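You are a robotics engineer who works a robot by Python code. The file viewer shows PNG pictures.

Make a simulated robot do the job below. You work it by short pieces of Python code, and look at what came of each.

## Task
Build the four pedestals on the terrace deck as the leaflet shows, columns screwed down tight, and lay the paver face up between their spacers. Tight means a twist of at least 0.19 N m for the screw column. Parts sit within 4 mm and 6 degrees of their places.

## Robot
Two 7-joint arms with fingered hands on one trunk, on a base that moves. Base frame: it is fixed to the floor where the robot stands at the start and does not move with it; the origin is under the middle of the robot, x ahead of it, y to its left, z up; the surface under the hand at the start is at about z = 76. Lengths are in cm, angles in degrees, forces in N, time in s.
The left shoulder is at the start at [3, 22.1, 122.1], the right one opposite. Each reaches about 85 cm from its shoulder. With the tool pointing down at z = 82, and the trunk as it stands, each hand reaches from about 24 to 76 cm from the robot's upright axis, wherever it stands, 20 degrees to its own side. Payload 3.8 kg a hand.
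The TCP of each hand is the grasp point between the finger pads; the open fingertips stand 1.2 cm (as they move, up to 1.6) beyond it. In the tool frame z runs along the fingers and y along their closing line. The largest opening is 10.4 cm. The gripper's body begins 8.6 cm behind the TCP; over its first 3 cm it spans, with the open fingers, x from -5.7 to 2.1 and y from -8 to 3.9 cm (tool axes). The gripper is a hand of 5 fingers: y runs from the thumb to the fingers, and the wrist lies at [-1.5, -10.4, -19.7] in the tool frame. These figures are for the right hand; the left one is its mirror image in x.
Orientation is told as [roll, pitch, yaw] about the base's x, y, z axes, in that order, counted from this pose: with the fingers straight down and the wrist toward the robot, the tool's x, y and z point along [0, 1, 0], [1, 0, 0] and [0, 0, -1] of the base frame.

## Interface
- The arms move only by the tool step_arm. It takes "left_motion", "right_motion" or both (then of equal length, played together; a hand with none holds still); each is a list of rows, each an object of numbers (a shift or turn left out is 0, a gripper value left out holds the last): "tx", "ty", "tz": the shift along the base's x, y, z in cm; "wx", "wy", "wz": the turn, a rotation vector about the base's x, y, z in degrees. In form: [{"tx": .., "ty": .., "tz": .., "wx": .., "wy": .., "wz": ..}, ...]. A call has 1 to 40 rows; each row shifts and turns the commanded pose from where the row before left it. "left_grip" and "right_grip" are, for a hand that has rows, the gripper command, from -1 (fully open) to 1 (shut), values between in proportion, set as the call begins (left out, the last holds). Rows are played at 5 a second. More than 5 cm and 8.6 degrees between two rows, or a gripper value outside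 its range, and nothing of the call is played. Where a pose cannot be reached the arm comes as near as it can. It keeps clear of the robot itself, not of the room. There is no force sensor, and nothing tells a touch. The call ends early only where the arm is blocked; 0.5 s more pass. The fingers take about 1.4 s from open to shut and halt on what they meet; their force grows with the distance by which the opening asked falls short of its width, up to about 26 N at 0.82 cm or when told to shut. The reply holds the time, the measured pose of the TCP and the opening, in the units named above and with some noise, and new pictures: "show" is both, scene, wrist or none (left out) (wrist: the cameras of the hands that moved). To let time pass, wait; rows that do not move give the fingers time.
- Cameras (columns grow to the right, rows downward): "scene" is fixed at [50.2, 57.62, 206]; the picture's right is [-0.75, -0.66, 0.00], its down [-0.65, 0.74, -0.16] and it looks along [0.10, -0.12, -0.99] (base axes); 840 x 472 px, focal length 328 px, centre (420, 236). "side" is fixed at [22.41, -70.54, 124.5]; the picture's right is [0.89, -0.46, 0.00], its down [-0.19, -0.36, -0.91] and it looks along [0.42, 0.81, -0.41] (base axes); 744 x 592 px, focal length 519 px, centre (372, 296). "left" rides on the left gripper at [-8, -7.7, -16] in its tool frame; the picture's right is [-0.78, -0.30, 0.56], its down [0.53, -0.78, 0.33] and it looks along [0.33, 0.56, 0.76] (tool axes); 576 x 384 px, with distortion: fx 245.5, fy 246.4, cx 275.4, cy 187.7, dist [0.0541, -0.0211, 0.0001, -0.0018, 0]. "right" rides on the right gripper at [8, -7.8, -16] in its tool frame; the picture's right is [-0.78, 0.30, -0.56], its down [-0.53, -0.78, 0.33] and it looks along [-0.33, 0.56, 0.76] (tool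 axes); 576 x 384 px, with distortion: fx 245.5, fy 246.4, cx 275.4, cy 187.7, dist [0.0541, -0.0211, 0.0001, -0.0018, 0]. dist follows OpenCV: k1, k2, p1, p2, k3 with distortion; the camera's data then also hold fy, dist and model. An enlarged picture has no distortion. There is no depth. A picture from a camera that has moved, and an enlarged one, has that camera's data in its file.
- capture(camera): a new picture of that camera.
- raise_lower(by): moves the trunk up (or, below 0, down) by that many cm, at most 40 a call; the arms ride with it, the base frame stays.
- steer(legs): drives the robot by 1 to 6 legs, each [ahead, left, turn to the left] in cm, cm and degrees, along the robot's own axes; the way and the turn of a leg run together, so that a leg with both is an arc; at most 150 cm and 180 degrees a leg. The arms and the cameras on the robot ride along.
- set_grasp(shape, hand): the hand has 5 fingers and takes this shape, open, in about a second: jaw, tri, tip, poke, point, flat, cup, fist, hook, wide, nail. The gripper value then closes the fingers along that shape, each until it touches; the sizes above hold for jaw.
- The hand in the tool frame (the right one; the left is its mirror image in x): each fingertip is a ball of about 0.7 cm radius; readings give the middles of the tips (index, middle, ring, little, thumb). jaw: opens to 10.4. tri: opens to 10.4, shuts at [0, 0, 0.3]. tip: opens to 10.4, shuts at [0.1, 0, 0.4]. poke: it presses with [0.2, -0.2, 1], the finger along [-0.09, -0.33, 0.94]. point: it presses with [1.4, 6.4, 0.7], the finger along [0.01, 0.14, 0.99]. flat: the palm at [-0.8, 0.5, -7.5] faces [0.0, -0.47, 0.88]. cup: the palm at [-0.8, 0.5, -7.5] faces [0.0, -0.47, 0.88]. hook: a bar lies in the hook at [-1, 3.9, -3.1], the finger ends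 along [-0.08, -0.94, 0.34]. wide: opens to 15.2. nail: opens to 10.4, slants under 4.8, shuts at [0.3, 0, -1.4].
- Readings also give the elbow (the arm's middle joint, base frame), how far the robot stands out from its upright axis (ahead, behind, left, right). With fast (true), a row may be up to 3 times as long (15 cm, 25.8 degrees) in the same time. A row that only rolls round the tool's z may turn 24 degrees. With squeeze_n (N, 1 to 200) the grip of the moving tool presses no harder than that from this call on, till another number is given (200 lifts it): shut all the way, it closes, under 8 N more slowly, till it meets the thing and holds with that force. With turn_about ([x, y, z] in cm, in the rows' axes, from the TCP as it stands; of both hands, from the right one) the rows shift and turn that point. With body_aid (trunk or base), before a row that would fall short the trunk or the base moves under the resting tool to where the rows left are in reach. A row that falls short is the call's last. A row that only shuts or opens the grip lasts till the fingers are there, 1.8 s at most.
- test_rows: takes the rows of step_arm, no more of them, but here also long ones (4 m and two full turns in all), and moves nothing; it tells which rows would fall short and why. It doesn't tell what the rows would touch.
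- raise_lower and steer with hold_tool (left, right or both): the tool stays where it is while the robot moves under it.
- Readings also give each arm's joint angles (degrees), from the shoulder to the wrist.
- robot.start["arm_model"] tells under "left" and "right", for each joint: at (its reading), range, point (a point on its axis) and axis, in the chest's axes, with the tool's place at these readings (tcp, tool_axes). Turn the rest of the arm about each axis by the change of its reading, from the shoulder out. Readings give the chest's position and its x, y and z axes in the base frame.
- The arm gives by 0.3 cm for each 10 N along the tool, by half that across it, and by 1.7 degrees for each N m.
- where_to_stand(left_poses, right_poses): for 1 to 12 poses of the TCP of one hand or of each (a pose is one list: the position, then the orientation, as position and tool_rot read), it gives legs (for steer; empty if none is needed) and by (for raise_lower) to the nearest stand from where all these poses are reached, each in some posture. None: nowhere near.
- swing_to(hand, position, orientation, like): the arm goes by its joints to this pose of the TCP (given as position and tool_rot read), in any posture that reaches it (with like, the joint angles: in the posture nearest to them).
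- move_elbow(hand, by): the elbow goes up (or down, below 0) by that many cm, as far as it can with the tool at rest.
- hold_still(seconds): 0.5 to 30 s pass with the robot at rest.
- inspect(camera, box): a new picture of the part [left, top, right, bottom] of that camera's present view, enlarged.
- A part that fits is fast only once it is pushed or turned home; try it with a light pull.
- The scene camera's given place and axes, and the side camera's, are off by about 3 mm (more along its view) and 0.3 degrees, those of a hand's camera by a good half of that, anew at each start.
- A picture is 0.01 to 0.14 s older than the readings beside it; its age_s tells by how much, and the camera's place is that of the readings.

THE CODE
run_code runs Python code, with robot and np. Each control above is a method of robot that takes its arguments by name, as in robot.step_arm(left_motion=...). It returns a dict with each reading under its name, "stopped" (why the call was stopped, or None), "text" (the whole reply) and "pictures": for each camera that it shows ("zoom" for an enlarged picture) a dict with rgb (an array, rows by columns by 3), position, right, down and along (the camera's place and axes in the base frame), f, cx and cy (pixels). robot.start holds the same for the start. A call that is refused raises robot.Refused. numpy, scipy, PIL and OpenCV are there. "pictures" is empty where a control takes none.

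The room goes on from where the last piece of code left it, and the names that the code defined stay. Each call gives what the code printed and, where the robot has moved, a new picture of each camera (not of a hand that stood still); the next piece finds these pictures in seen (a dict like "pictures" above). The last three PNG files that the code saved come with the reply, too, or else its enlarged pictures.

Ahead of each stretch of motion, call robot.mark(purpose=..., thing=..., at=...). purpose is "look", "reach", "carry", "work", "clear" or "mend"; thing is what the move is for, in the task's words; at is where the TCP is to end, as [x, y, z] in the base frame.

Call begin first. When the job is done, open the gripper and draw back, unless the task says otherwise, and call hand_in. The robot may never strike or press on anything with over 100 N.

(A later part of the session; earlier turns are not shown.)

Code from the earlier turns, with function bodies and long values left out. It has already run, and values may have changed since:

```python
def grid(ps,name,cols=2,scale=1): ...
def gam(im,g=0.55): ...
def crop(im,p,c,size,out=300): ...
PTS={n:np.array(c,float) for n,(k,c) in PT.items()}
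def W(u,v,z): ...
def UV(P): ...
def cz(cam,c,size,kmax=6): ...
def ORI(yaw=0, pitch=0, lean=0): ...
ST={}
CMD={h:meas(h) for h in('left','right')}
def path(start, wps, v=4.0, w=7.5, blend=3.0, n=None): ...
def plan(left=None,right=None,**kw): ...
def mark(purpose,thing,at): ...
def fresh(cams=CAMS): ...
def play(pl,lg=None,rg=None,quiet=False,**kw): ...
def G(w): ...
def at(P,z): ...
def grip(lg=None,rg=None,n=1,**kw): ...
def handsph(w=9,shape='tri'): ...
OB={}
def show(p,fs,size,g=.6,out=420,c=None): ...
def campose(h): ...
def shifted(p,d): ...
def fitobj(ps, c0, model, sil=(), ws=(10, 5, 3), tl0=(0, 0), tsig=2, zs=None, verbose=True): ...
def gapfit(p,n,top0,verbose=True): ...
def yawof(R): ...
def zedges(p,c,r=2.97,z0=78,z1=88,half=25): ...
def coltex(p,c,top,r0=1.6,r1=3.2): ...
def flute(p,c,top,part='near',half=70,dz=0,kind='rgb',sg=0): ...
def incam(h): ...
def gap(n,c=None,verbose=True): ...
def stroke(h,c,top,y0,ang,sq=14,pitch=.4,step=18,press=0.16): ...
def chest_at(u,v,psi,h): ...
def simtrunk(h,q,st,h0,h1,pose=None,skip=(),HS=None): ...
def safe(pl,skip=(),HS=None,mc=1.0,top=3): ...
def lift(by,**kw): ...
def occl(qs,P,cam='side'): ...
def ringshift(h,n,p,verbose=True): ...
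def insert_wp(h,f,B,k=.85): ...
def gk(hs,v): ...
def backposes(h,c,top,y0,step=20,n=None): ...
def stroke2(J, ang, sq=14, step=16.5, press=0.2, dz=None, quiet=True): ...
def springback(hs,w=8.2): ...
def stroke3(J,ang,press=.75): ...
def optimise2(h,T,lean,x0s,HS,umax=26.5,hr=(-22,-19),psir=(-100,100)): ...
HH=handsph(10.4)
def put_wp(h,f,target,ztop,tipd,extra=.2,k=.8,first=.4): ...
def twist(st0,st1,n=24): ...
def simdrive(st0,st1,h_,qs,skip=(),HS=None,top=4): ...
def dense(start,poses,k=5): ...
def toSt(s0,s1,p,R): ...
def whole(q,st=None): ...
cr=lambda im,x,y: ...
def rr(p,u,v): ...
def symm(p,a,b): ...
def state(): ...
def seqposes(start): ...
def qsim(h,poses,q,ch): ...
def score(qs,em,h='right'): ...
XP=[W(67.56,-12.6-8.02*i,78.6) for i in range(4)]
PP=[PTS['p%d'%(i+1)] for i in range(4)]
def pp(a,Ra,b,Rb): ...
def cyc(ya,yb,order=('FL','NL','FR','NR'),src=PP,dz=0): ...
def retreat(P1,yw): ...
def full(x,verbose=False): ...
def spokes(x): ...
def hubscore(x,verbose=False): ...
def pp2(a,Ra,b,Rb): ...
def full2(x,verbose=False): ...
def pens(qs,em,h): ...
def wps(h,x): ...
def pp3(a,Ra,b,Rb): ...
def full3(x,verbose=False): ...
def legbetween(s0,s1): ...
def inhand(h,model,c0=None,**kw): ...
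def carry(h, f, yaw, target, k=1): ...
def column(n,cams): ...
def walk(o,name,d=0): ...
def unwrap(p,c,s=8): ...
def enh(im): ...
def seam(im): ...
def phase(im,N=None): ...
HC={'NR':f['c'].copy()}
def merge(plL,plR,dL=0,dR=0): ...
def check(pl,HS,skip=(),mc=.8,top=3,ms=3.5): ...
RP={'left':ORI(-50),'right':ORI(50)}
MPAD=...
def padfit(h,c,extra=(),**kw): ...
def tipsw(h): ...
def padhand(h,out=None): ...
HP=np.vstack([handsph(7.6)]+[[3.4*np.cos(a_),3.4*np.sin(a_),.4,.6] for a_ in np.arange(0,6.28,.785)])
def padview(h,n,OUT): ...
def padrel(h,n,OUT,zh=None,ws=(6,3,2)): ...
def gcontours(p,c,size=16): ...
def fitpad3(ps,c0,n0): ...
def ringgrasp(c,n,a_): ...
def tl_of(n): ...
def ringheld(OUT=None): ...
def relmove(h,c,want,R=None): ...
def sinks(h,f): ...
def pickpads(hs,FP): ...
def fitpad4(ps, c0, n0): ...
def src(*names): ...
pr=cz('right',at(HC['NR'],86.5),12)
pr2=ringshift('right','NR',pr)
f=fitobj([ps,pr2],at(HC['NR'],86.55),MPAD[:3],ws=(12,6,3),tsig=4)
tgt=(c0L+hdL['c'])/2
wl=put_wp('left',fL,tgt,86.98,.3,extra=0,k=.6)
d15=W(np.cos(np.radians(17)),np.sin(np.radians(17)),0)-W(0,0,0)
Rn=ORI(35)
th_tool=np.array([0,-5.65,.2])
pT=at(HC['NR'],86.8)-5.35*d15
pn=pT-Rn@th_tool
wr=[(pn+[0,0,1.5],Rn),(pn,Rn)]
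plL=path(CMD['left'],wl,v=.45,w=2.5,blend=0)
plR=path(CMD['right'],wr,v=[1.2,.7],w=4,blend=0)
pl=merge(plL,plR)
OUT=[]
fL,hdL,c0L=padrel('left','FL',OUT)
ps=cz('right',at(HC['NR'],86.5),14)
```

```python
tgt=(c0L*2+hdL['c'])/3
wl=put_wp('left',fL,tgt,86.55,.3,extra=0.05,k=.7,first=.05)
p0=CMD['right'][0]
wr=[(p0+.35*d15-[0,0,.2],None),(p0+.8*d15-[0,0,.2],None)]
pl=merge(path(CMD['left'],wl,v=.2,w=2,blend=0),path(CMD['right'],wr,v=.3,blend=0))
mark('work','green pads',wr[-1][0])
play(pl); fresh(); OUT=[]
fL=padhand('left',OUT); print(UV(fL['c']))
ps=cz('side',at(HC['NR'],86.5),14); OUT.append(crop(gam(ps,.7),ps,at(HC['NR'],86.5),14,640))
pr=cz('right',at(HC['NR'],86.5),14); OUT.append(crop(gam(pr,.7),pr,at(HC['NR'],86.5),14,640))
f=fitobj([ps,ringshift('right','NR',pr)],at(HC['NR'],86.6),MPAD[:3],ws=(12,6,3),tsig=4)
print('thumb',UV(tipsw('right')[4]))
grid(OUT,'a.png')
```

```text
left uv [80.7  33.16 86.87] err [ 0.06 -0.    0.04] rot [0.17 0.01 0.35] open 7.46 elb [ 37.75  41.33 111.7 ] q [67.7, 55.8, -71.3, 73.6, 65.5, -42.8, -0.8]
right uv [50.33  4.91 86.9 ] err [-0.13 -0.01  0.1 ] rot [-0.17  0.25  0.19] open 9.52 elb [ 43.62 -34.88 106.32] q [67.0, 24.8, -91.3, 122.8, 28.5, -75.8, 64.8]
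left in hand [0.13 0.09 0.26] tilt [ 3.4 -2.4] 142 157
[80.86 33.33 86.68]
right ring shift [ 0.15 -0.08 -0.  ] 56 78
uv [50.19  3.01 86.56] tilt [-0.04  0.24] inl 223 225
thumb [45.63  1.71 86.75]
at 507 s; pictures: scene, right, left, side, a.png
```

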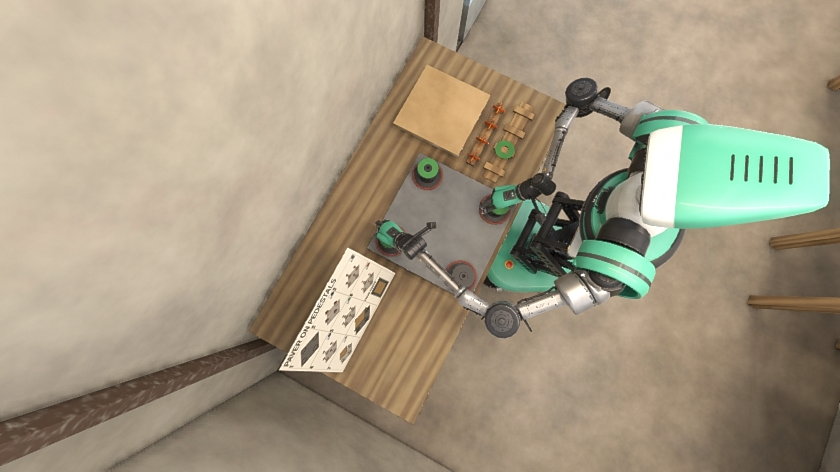

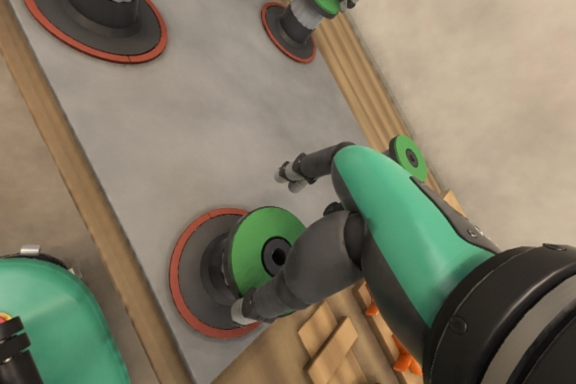

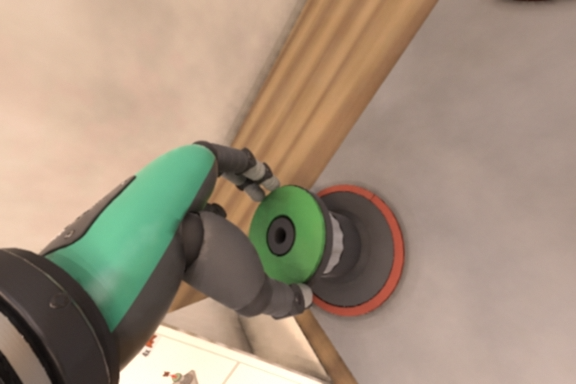

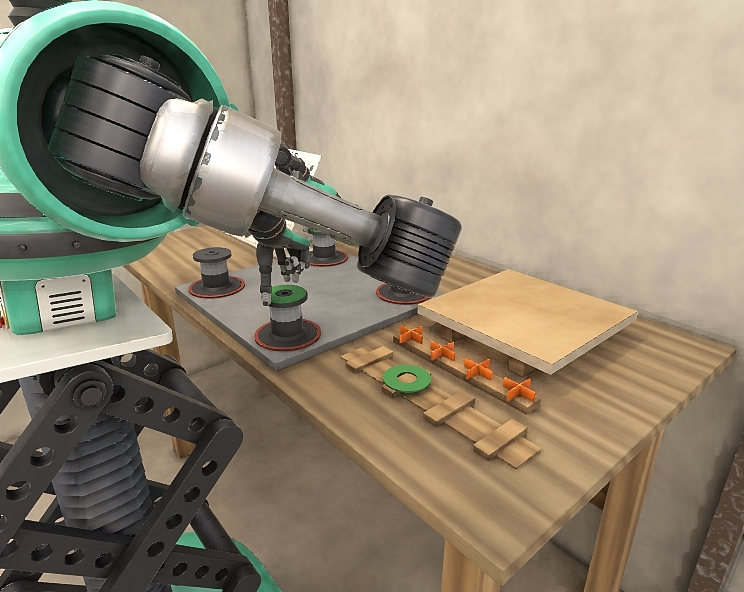

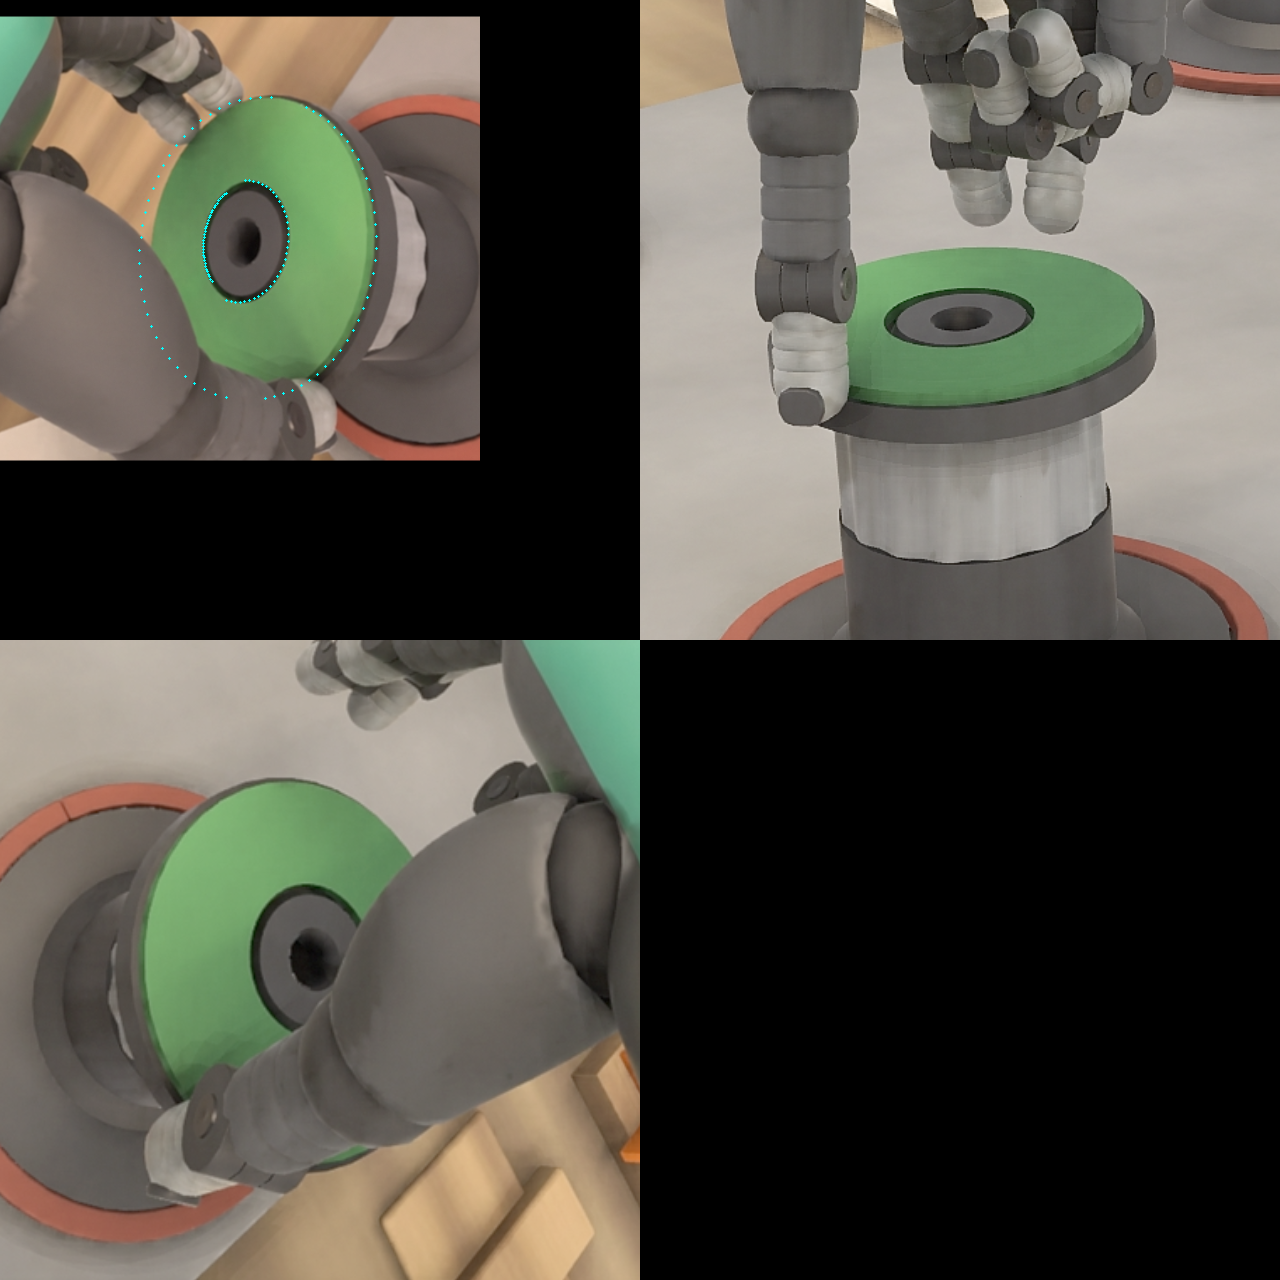

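```python
p0=CMD['right'][0]
plR=path(CMD['right'],[(p0-.6*d15+[0,0,.5],None),(p0-.6*d15+[0,0,2.5],None)],v=[.5,1.2],blend=0)
pl=merge([CMD['left']]*3,plR)
mark('clear','green pads',plR[-1][0])
play(pl,lg=G(9.7)); fresh(); OUT=[]
p=ringshift('left','FL',cz('left',at(HC['FL'],86.5),12))
f=fitobj([p],at(HC['FL'],86.55),MPAD,ws=(12,6,3),tsig=4)
OUT+=[show(p,[f],12,out=640),crop(gam(p,.7),p,f['c'],12,640)]
grid(OUT,'a.png')
```

```text
left uv [80.61 33.13 86.8 ] err [-0.03 -0.03 -0.03] rot [0.08 0.05 0.35] open 9.46 elb [ 37.75  41.33 111.7 ] q [67.6, 55.8, -71.3, 73.6, 65.4, -42.7, -0.7]
right uv [49.65  4.63 89.2 ] err [-0.24 -0.11 -0.1 ] rot [-0.15  0.38  0.19] open 9.62 elb [ 44.24 -35.26 106.99] q [69.3, 25.0, -89.8, 126.0, 31.4, -78.7, 65.6]
left ring shift [-0.    0.11 -0.  ] 58 83
uv [80.86 33.3  86.58] tilt [ 2.84 -3.36] inl 139 160
at 508 s; pictures: scene, right, left, side, a.png
```

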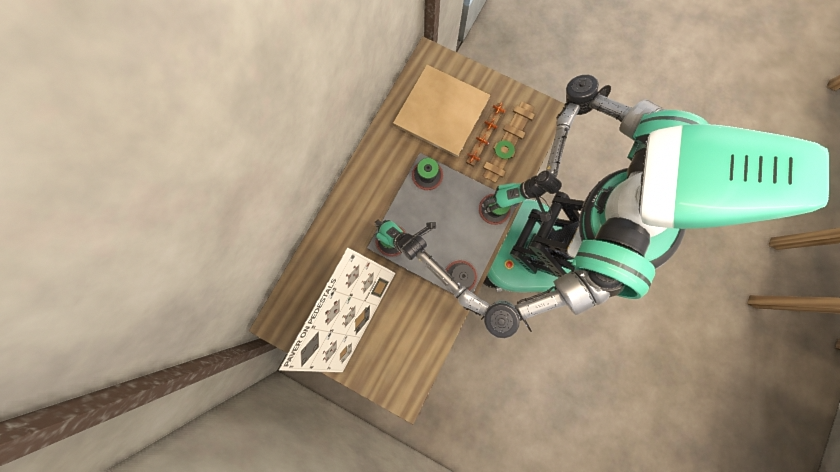

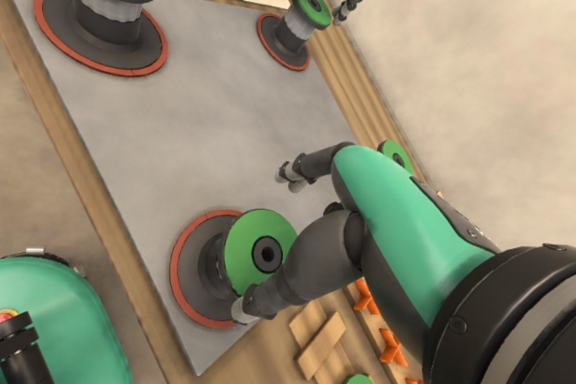

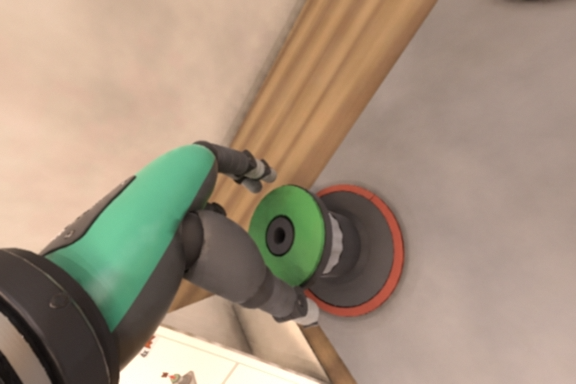

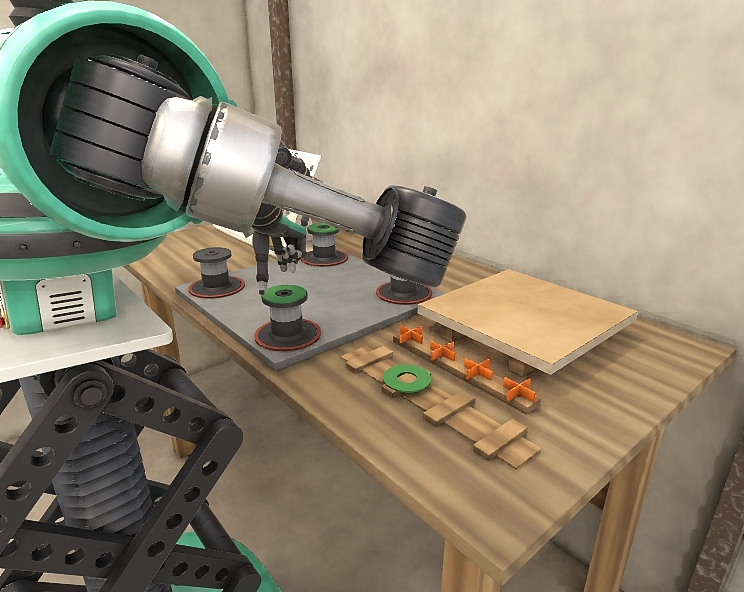

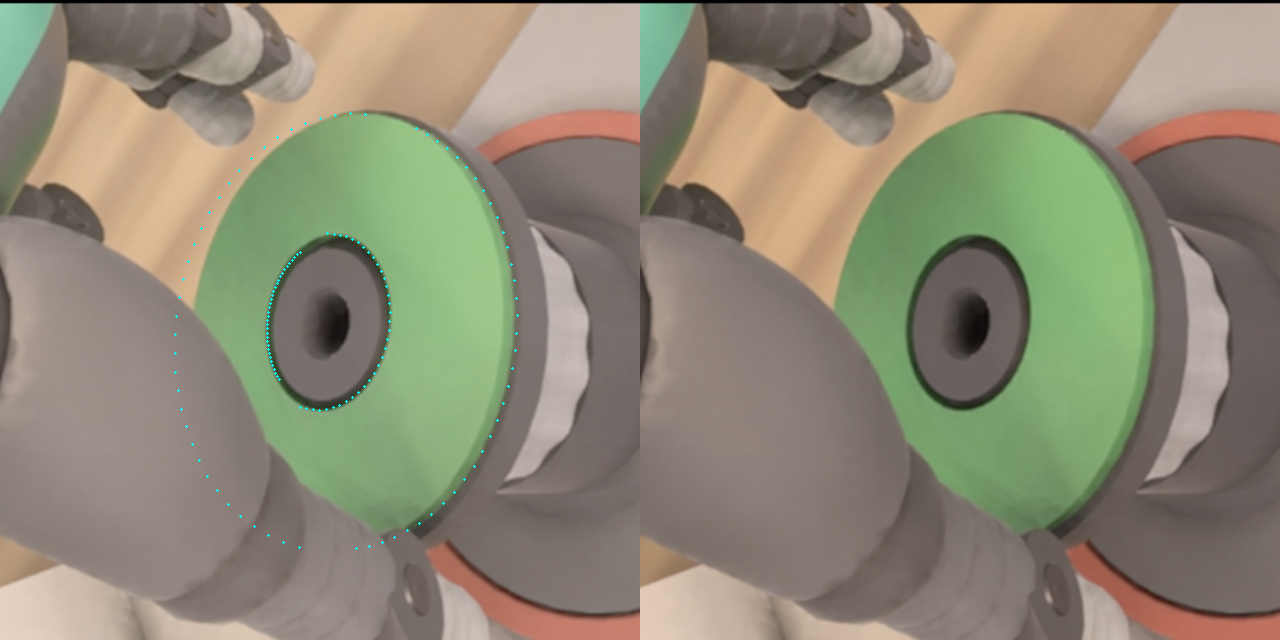

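```python
ps=cz('side',at(HC['FL'],86.5),12)
f=fitobj([p,ps],W(80.8,33.3,86.5),MPAD,ws=(20,10,5,3),tsig=.5); f=fitobj([p,ps],f['c'],MPAD,ws=(5,3),tsig=4)
OUT=[show(p,[f],12,out=640),crop(gam(ps,.7),ps,f['c'],12,640)]
grid(OUT,'a.png'); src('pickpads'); print(HH.shape if hasattr(HH,'shape') else type(HH)); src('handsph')
```

```text
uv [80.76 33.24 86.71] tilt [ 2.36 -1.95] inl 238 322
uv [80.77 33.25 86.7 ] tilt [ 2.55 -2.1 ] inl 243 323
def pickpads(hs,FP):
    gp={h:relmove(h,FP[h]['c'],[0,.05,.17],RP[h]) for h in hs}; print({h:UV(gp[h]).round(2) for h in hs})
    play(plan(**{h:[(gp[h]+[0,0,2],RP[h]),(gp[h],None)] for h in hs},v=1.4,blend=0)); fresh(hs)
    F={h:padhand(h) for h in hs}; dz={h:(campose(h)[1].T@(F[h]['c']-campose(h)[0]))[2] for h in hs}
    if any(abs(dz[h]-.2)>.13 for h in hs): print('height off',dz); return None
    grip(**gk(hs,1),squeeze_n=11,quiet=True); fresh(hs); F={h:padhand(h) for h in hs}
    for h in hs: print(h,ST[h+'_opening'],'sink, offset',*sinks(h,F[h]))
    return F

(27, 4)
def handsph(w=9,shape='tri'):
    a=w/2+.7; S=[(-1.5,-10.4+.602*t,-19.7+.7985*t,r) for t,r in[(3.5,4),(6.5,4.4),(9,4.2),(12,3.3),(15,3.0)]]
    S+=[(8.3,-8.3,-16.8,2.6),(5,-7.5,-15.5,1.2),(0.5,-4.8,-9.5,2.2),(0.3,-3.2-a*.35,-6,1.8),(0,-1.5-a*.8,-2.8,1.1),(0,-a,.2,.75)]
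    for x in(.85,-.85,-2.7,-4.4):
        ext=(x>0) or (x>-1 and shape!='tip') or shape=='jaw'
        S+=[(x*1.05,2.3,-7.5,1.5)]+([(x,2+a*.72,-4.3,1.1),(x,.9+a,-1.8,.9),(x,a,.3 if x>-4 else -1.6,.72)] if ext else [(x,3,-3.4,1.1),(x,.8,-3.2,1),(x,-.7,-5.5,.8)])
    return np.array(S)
at 508 s; pictures: a.png
```

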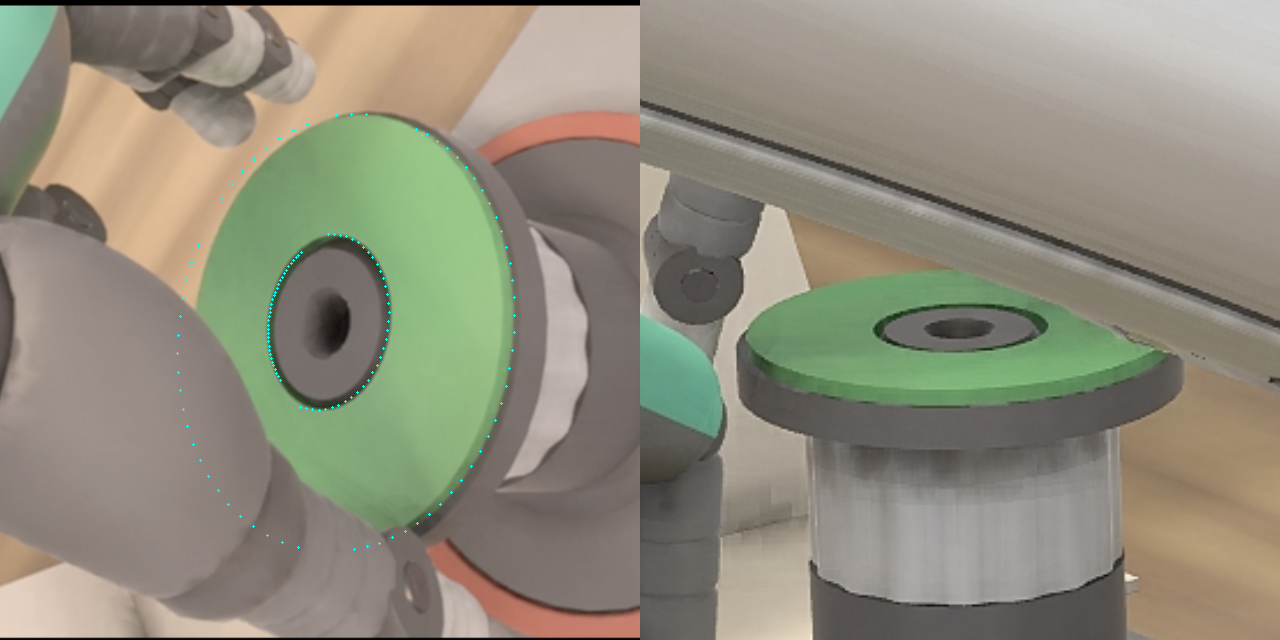

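```python
print(MPAD)
f1=fitobj([ps],at(HC['FL'],86.55),MPAD[:3],ws=(8,5,3),tsig=.1,zs=.01)
f2=fitobj([p],at(HC['FL'],86.55),[MPAD[0][:2]+('far',)+MPAD[0][3:5]+(70,)]+MPAD[1:3],ws=(25,12,5,3),tsig=.1,zs=.01)
fn=dict(c=at(HC['FL'],86.55),tl=np.zeros(2),model=[(0,4,'all'),(0,1.625,'all'),(-1.1,4.19,'near')])
OUT=[show(p,[f2,fn],12,out=640),show(ps,[f1,fn],12,out=640)]
grid(OUT,'a.png')
```

```text
[(0, 4.0, 'far', 'green', -1, 95), (0, 1.63, 'near', 'green', 1, 95), (-0.3, 4.0, 'near', 'green', -1, 70), (-0.3, 1.63, 'far', 'green', 1, 50)]
uv [80.77 33.2  86.55] tilt [-0.05  0.  ] inl 125 127
uv [80.77 33.25 86.54] tilt [0.01 0.16] inl 119 122
at 508 s; pictures: a.png
```

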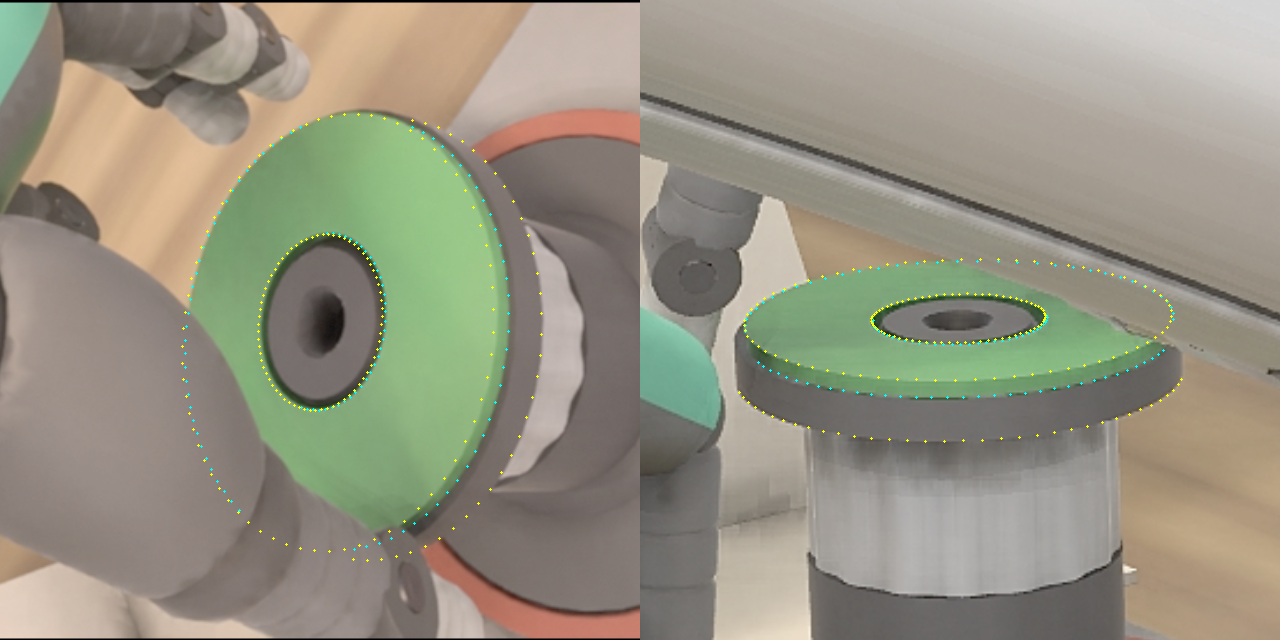

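```python
HC['FL']=W(80.79,33.27,86.25)
for k in('FL','NR','FR'): 
    o=list(OB[k]); o[3]=86.6; OB[k]=tuple(o)
p2=PP[1]; print(UV(p2))
RLp=RP['left']; hov=p2+[0,0,3.2]
wl=[(CMD['left'][0]+[0,0,3],None),(W(66,6,91),ORI(-40)),(W(59,-16,87),RLp),(hov,RLp)]
wr=[(W(53,1,90.8),None),(W(60,-18,90),ORI(42)),(W(67,-39,85.5),ORI(45))]
pl=merge(path(CMD['left'],wl,v=[2.5,4.2,4,2.2],w=7),path(CMD['right'],wr,v=[3,4,4],w=7))
check(pl,{'left':handsph(9.7),'right':handsph(9.7)},mc=.2)
```

```text
[ 57.49 -22.04  77.53]
left err 0.0 q [ 61.   6. -87.  87.  34. -57.  39.] margin 29 j2 el [ 45.  19. 103.] [('FL', (0.8, 33, 0)), ('p2', (2.6, 37, 39)), ('x3', (3.2, 37, 39))]
right err 0.0 q [ 70.  73. -83.  88. 110. -43. -45.] margin 14 j4 el [ 30. -52. 115.] [('NR', (2.0, 29, 0)), ('paver', (3.3, 37, 39)), ('x4', (5.4, 33, 27))]
rows 20 arms apart 10.3 j6max [-43, -40]
at 508 s; pictures: none, as the robot has not moved
```

```python
mark('reach','green pad',p2)
play(pl); fresh(); OUT=[]
FP={}
FP['left'],p=padfit('left',p2); OUT.append(show(p,[FP['left']],14,out=560))
pr=cz('right',XP[3],12); OUT.append(crop(gam(pr,.8),pr,XP[3],10,560))
pr3=cz('right',XP[2],12); OUT.append(crop(gam(pr3,.8),pr3,XP[2],10,560))
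pl1=cz('left',XP[1],12); OUT.append(crop(gam(pl1,.8),pl1,XP[1],10,560))
grid(OUT,'a.png')
```

```text
left uv [ 57.48 -21.78  80.68] err [-0.02  0.26 -0.05] rot [0.09 0.21 0.39] open 9.44 elb [ 44.97  18.98 103.69] q [62.1, 6.6, -87.6, 87.8, 34.6, -57.1, 39.9]
right uv [ 66.87 -39.24  85.57] err [-0.13 -0.24  0.07] rot [-0.21  0.07 -0.11] open 9.62 elb [ 29.38 -52.59 114.86] q [68.6, 73.3, -80.7, 88.2, 108.9, -43.6, -44.8]
uv [ 57.47 -22.02  77.53] tilt [-0.07 -0.08] inl 184 194
at 513 s; pictures: scene, right, left, side, a.png
```

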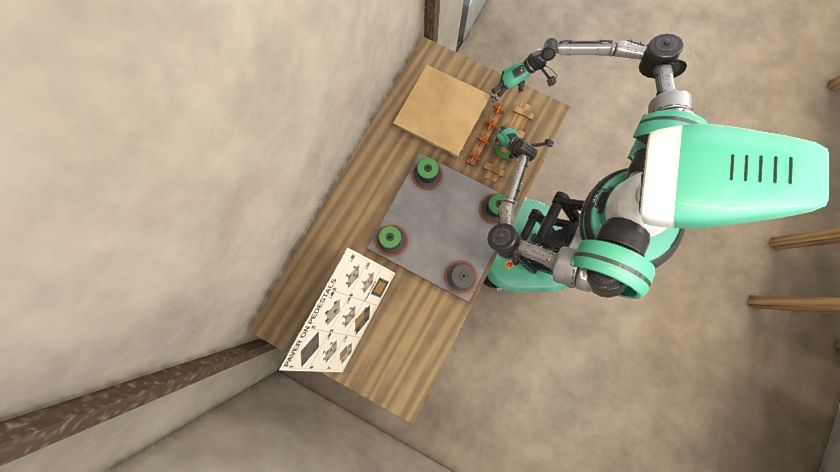

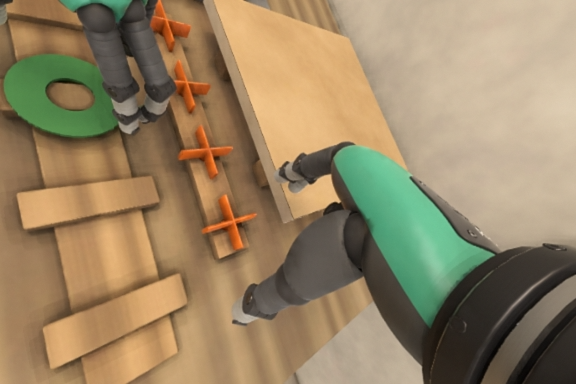

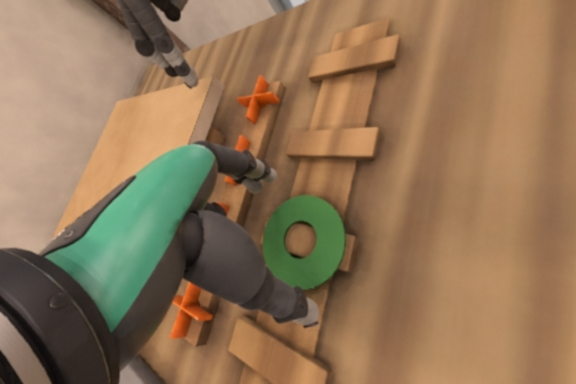

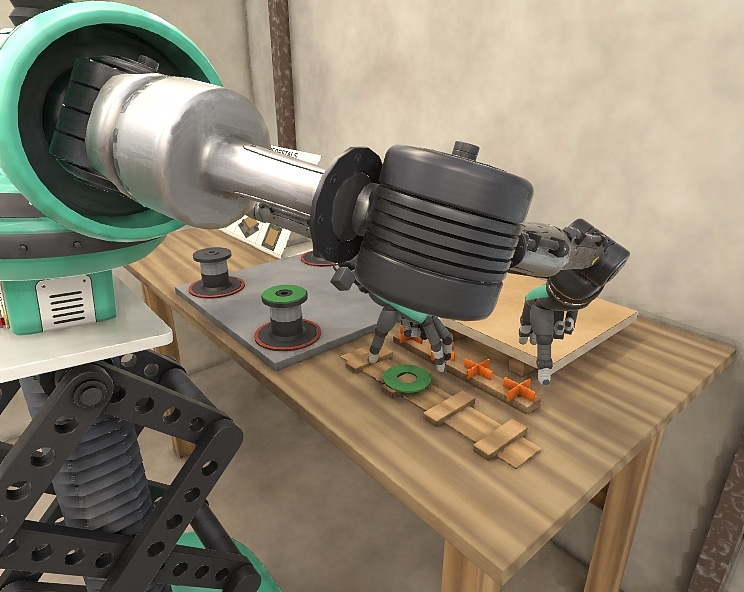

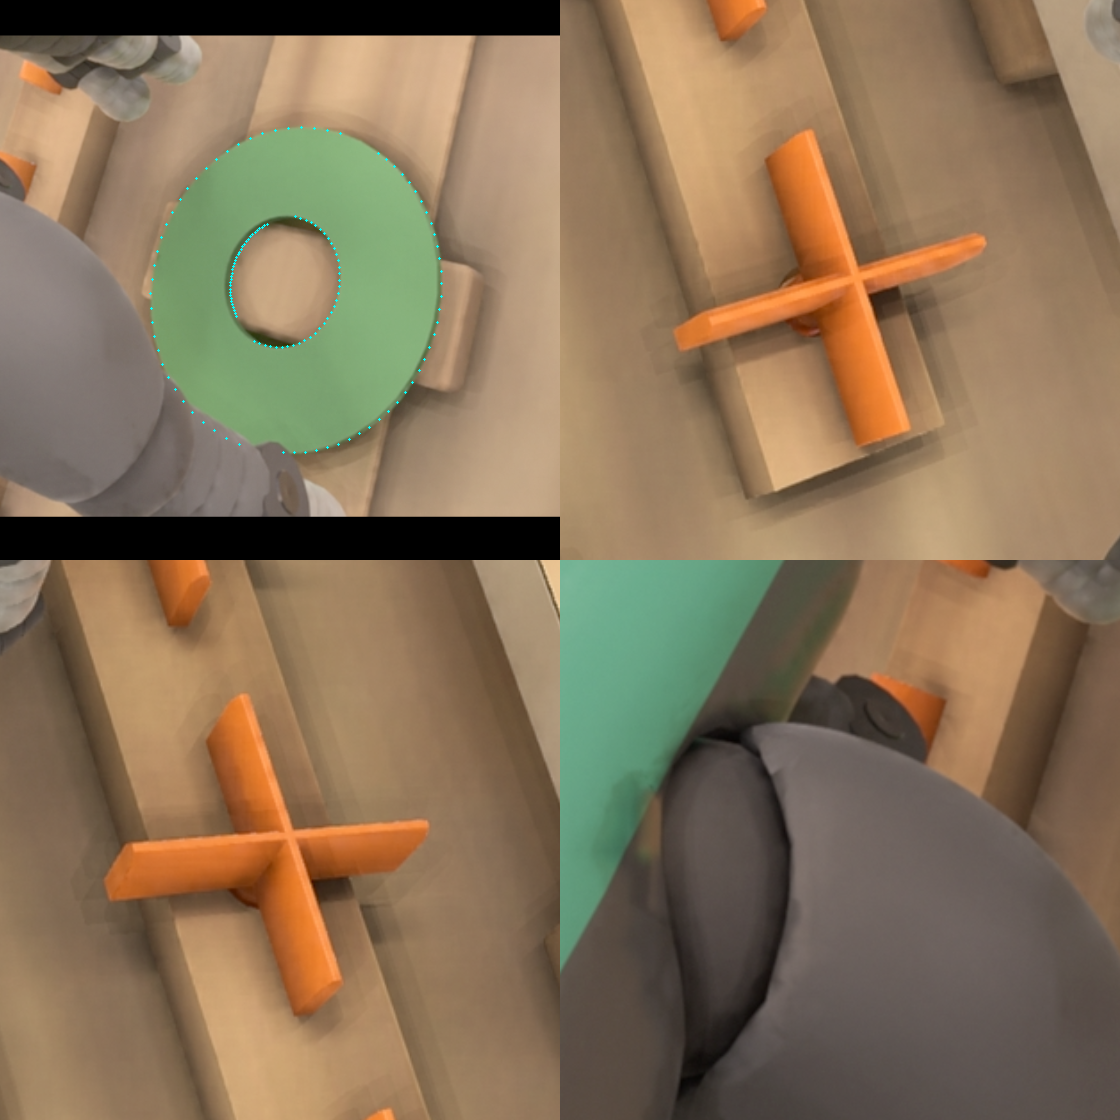

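```python
h='left'; gp=relmove(h,FP[h]['c'],[0,.07,.15],RP[h]); print(UV(gp))
mark('reach','green pad',gp)
play(plan(left=[(gp+[0,0,1.6],RP[h]),(gp,None)],v=1.1,blend=0)); fresh(); OUT=[]
f=padhand(h,OUT); print(ST['left_fingertips'])
pr=cz('right',p2,14); OUT.append(crop(gam(pr,.8),pr,p2,14,480))
grid(OUT,'a.png')
```

```text
[ 57.39 -22.19  77.73]
left uv [ 57.36 -22.21  77.62] err [-0.03 -0.02 -0.11] rot [0.09 0.21 0.39] open 9.44 elb [ 44.06  18.21 102.46] q [59.5, 5.4, -88.9, 83.8, 32.1, -53.8, 39.8]
left in hand [0.14 0.05 0.15] tilt [ 0.2 -0.3] 164 171
[[-0.83, 5.5, 0.4], [0.89, 5.56, 0.34], [2.53, -0.69, -5.65], [3.64, -0.81, -6.28], [-0.03, -5.73, 0.14]]
at 514 s; pictures: scene, left, side, a.png
```

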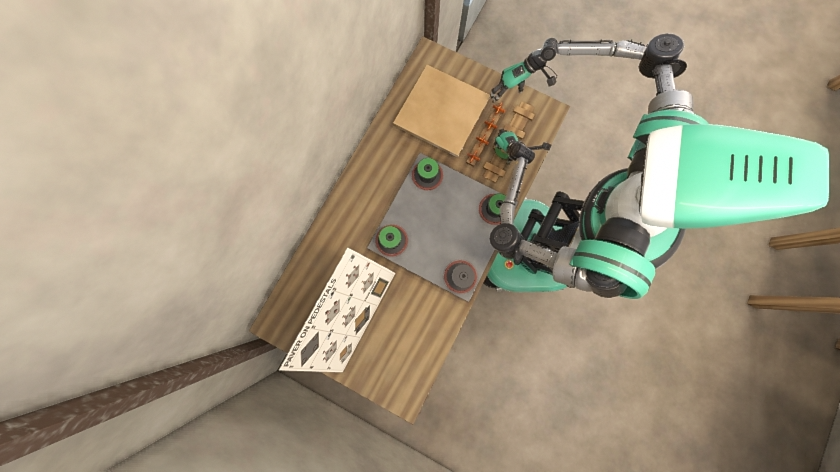

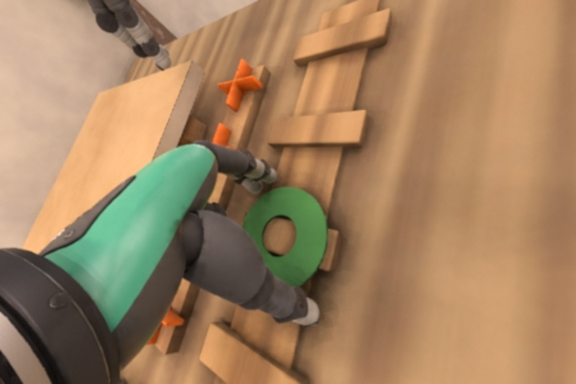

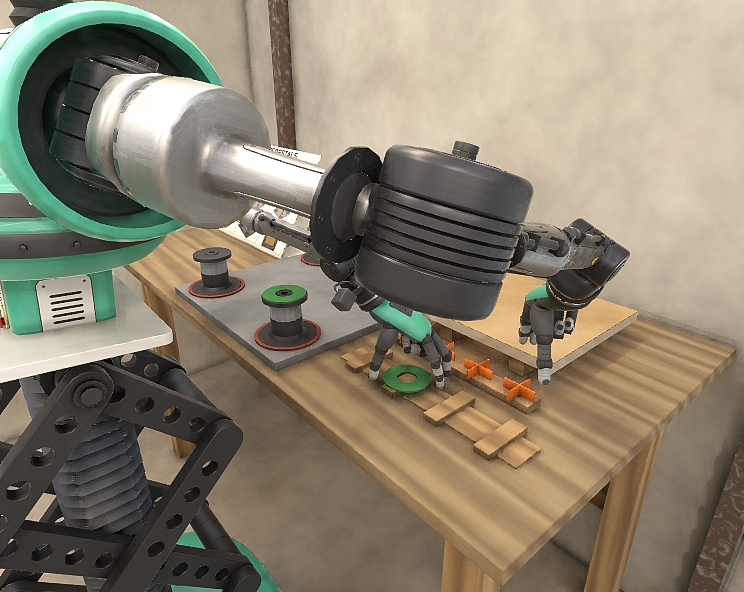

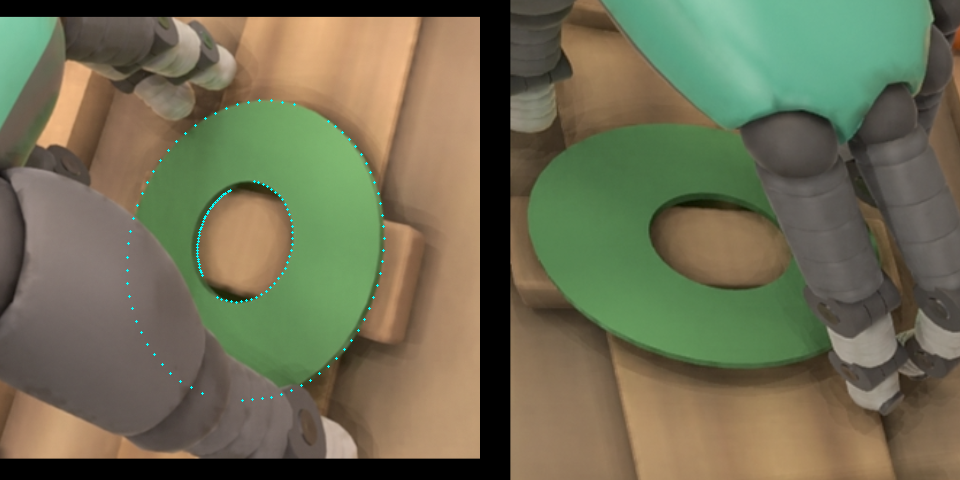

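```python
gp=relmove(h,f['c'],[0.02,.07,.15],RP[h]); 
play({'left':[(gp,RP[h]),(gp,RP[h]),(gp,RP[h])]},lg=G(7.7),squeeze_n=9); fresh(['left']); OUT=[]
f=padhand(h,OUT); print(ST['left_opening'],sinks(h,f))
ok=abs(ST['left_opening']-7.55)<.25 and np.degrees(np.linalg.norm(f['tl']))<3
if ok:
    mark('carry','green pad',at(PTS['NL'],87))
    play(plan(left=[(gp+[0,0,2],None)],v=1,blend=0)); fresh(['left']); f=padhand(h,OUT); print(ST['left_opening'],sinks(h,f))
grid(OUT,'a.png')
```

```text
left uv [ 57.49 -21.99  77.76] err [0.01 0.11 0.03] rot [0.09 0.21 0.39] open 7.73 elb [ 44.19  18.66 102.61] q [59.4, 5.6, -88.8, 84.0, 32.1, -53.7, 39.8]
left in hand [0.05 0.09 0.12] tilt [ 0.2 -0.3] 164 169
7.73 (array([0.25, 0.03, 0.08]), array([0.13, 0.2 , 0.06]))
left uv [ 57.45 -22.01  79.7 ] err [-0.02  0.09 -0.03] rot [0.09 0.21 0.39] open 7.53 elb [ 44.62  18.96 102.83] q [60.7, 6.1, -87.6, 86.4, 33.4, -56.1, 39.5]
left in hand [0.28 0.65 2.65] tilt [-4.3 -9.1] 69 86
7.53 (array([ 0.72,  0.72, -0.68]), array([-2.4 , -2.41, -2.49]))
at 515 s; pictures: scene, left, side, a.png
```

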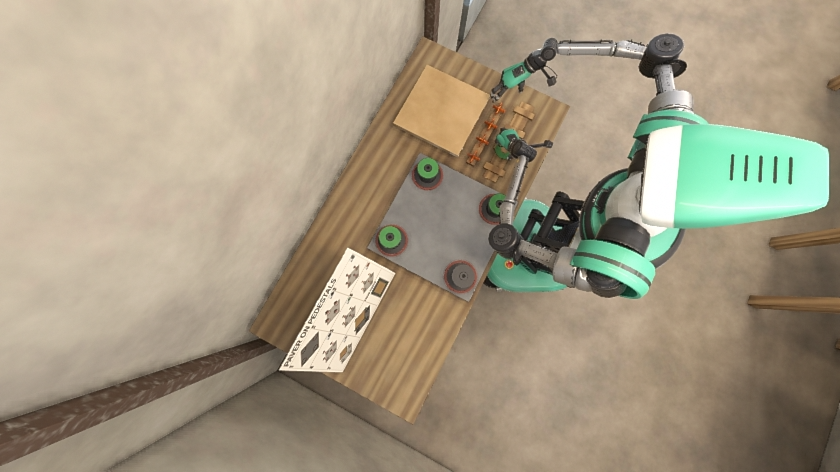

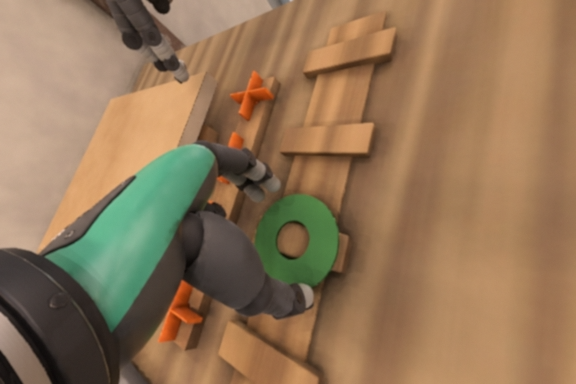

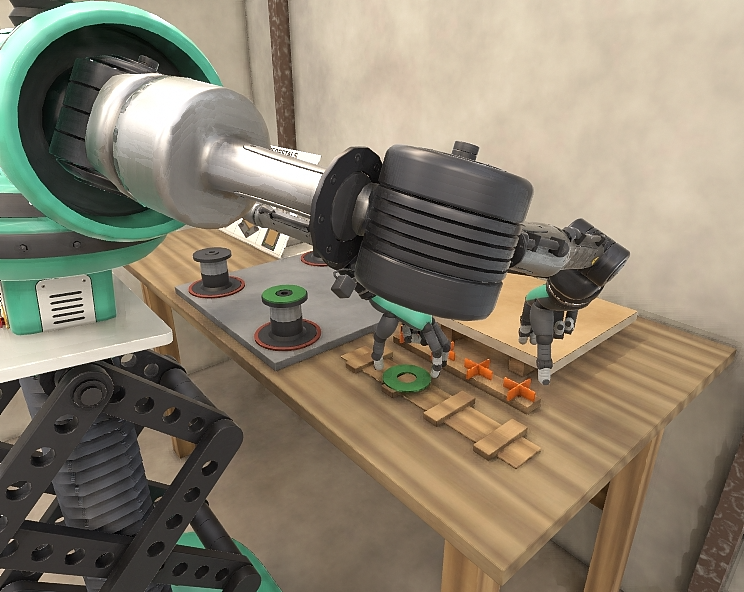

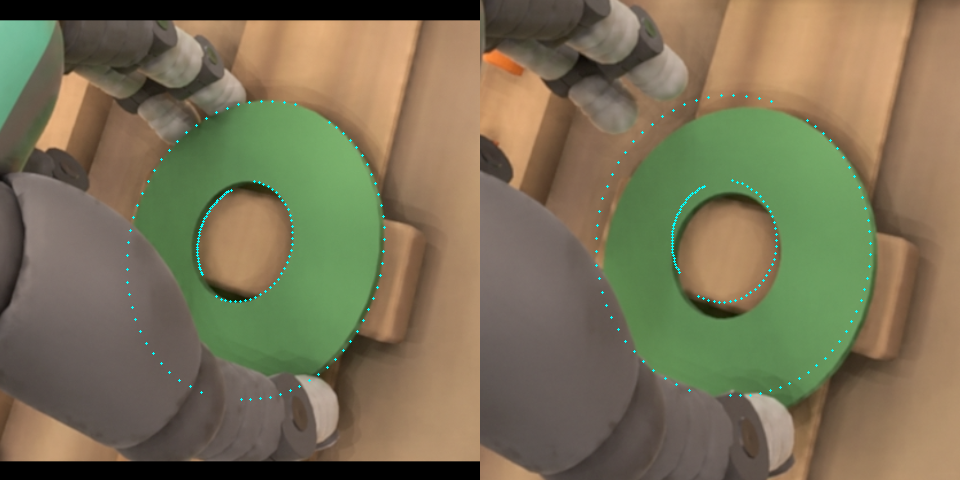

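```python
fresh(); OUT=[]
f0,p=padfit('left',p2,ws=(20,10,5,3)) if False else (None,None)
p=cz('left',p2,13); f0=fitobj([p],p2,MPAD,ws=(20,10,5,3),tsig=.2,zs=.01); OUT.append(show(p,[f0],14,out=640))
pr=cz('right',p2+W(3,-3.5,2)-W(0,0,0),9); OUT.append(crop(gam(pr,.8),pr,p2+W(3,-3.5,2)-W(0,0,0),9,640))
ps=cz('side',p2+[0,0,2],16); OUT.append(crop(gam(ps,.8),ps,p2+[0,0,2],16,640))
print(ST['left_fingertips'])
grid(OUT,'a.png')
```

```text
uv [ 57.51 -21.95  77.53] tilt [ 0.07 -0.09] inl 172 177
[[-0.88, 4.45, 0.4], [0.86, 4.58, 0.39], [2.53, -0.69, -5.65], [3.64, -0.81, -6.28], [-0.02, -4.73, 0.31]]
at 515 s; pictures: a.png
```

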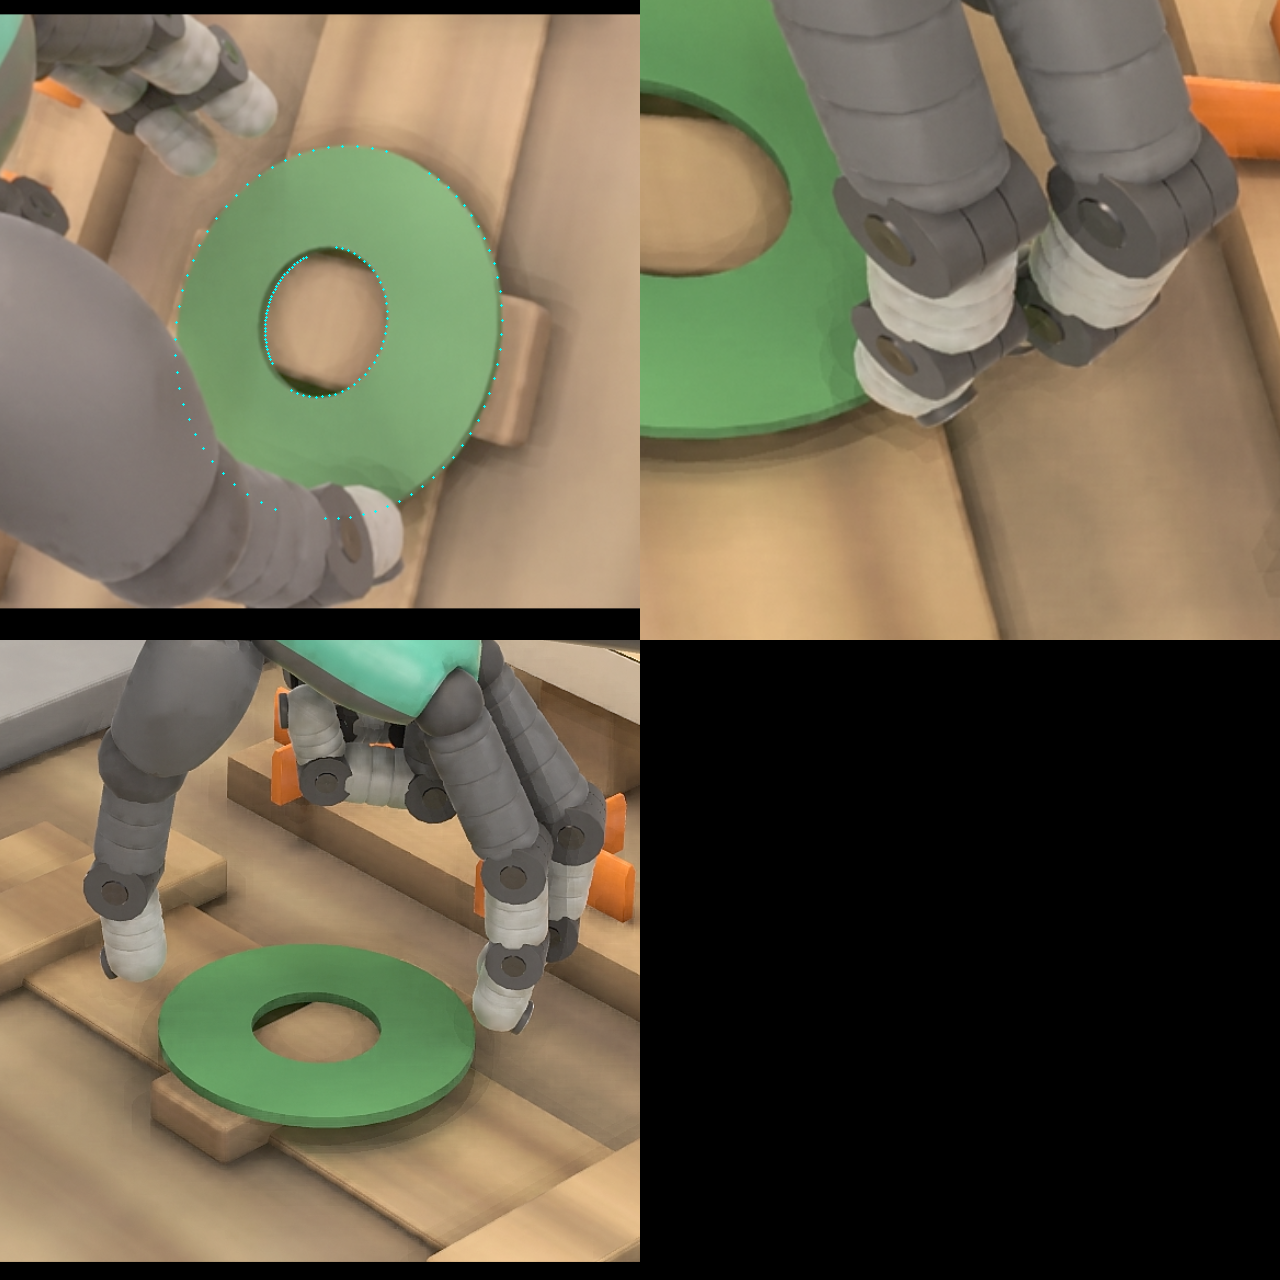

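```python
gp=relmove(h,f0['c'],[0.0,.0,.16],RP[h]); print(UV(gp))
mark('mend','green pad',gp)
play(plan(left=[(gp+[0,0,1],RP[h]),(gp,None)],v=.7,blend=0),lg=G(9.0)); fresh(['left']); OUT=[]
f=padhand(h,OUT); ci=campose(h)[1].T@(f['c']-campose(h)[0])
if abs(ci[2]-.16)<.12 and abs(ci[0])<.15:
    grip(lg=G(7.52),squeeze_n=12); fresh(['left']); f=padhand(h,OUT); print(ST['left_opening'],sinks(h,f))
grid(OUT,'a.png')
```

```text
[ 57.51 -22.06  77.81]
left uv [ 57.51 -22.06  77.74] err [ 0.    0.   -0.07] rot [0.09 0.21 0.39] open 8.84 elb [ 44.15  18.53 102.51] q [59.2, 5.5, -88.3, 83.8, 32.1, -53.9, 39.1]
left in hand [-0.05 -0.01  0.2 ] tilt [ 0.1 -0.4] 166 172
left uv [ 57.52 -22.06  77.76] err [ 0.01  0.   -0.05] rot [0.09 0.21 0.39] open 7.44 elb [ 44.15  18.53 102.51] q [59.2, 5.6, -88.3, 83.8, 32.1, -53.8, 39.2]
left tips [[-0.86, 4.44, 0.36], [0.91, 4.47, 0.4], [2.61, -0.72, -5.42], [3.64, -0.81, -6.28], [0.05, -4.53, 0.31]]
left in hand [-0.03  0.05  0.18] tilt [ 0.2 -0.1] 165 169
7.44 (array([0.23, 0.18, 0.12]), array([ 0.03,  0.07, -0.02]))
at 518 s; pictures: scene, left, side, a.png
```

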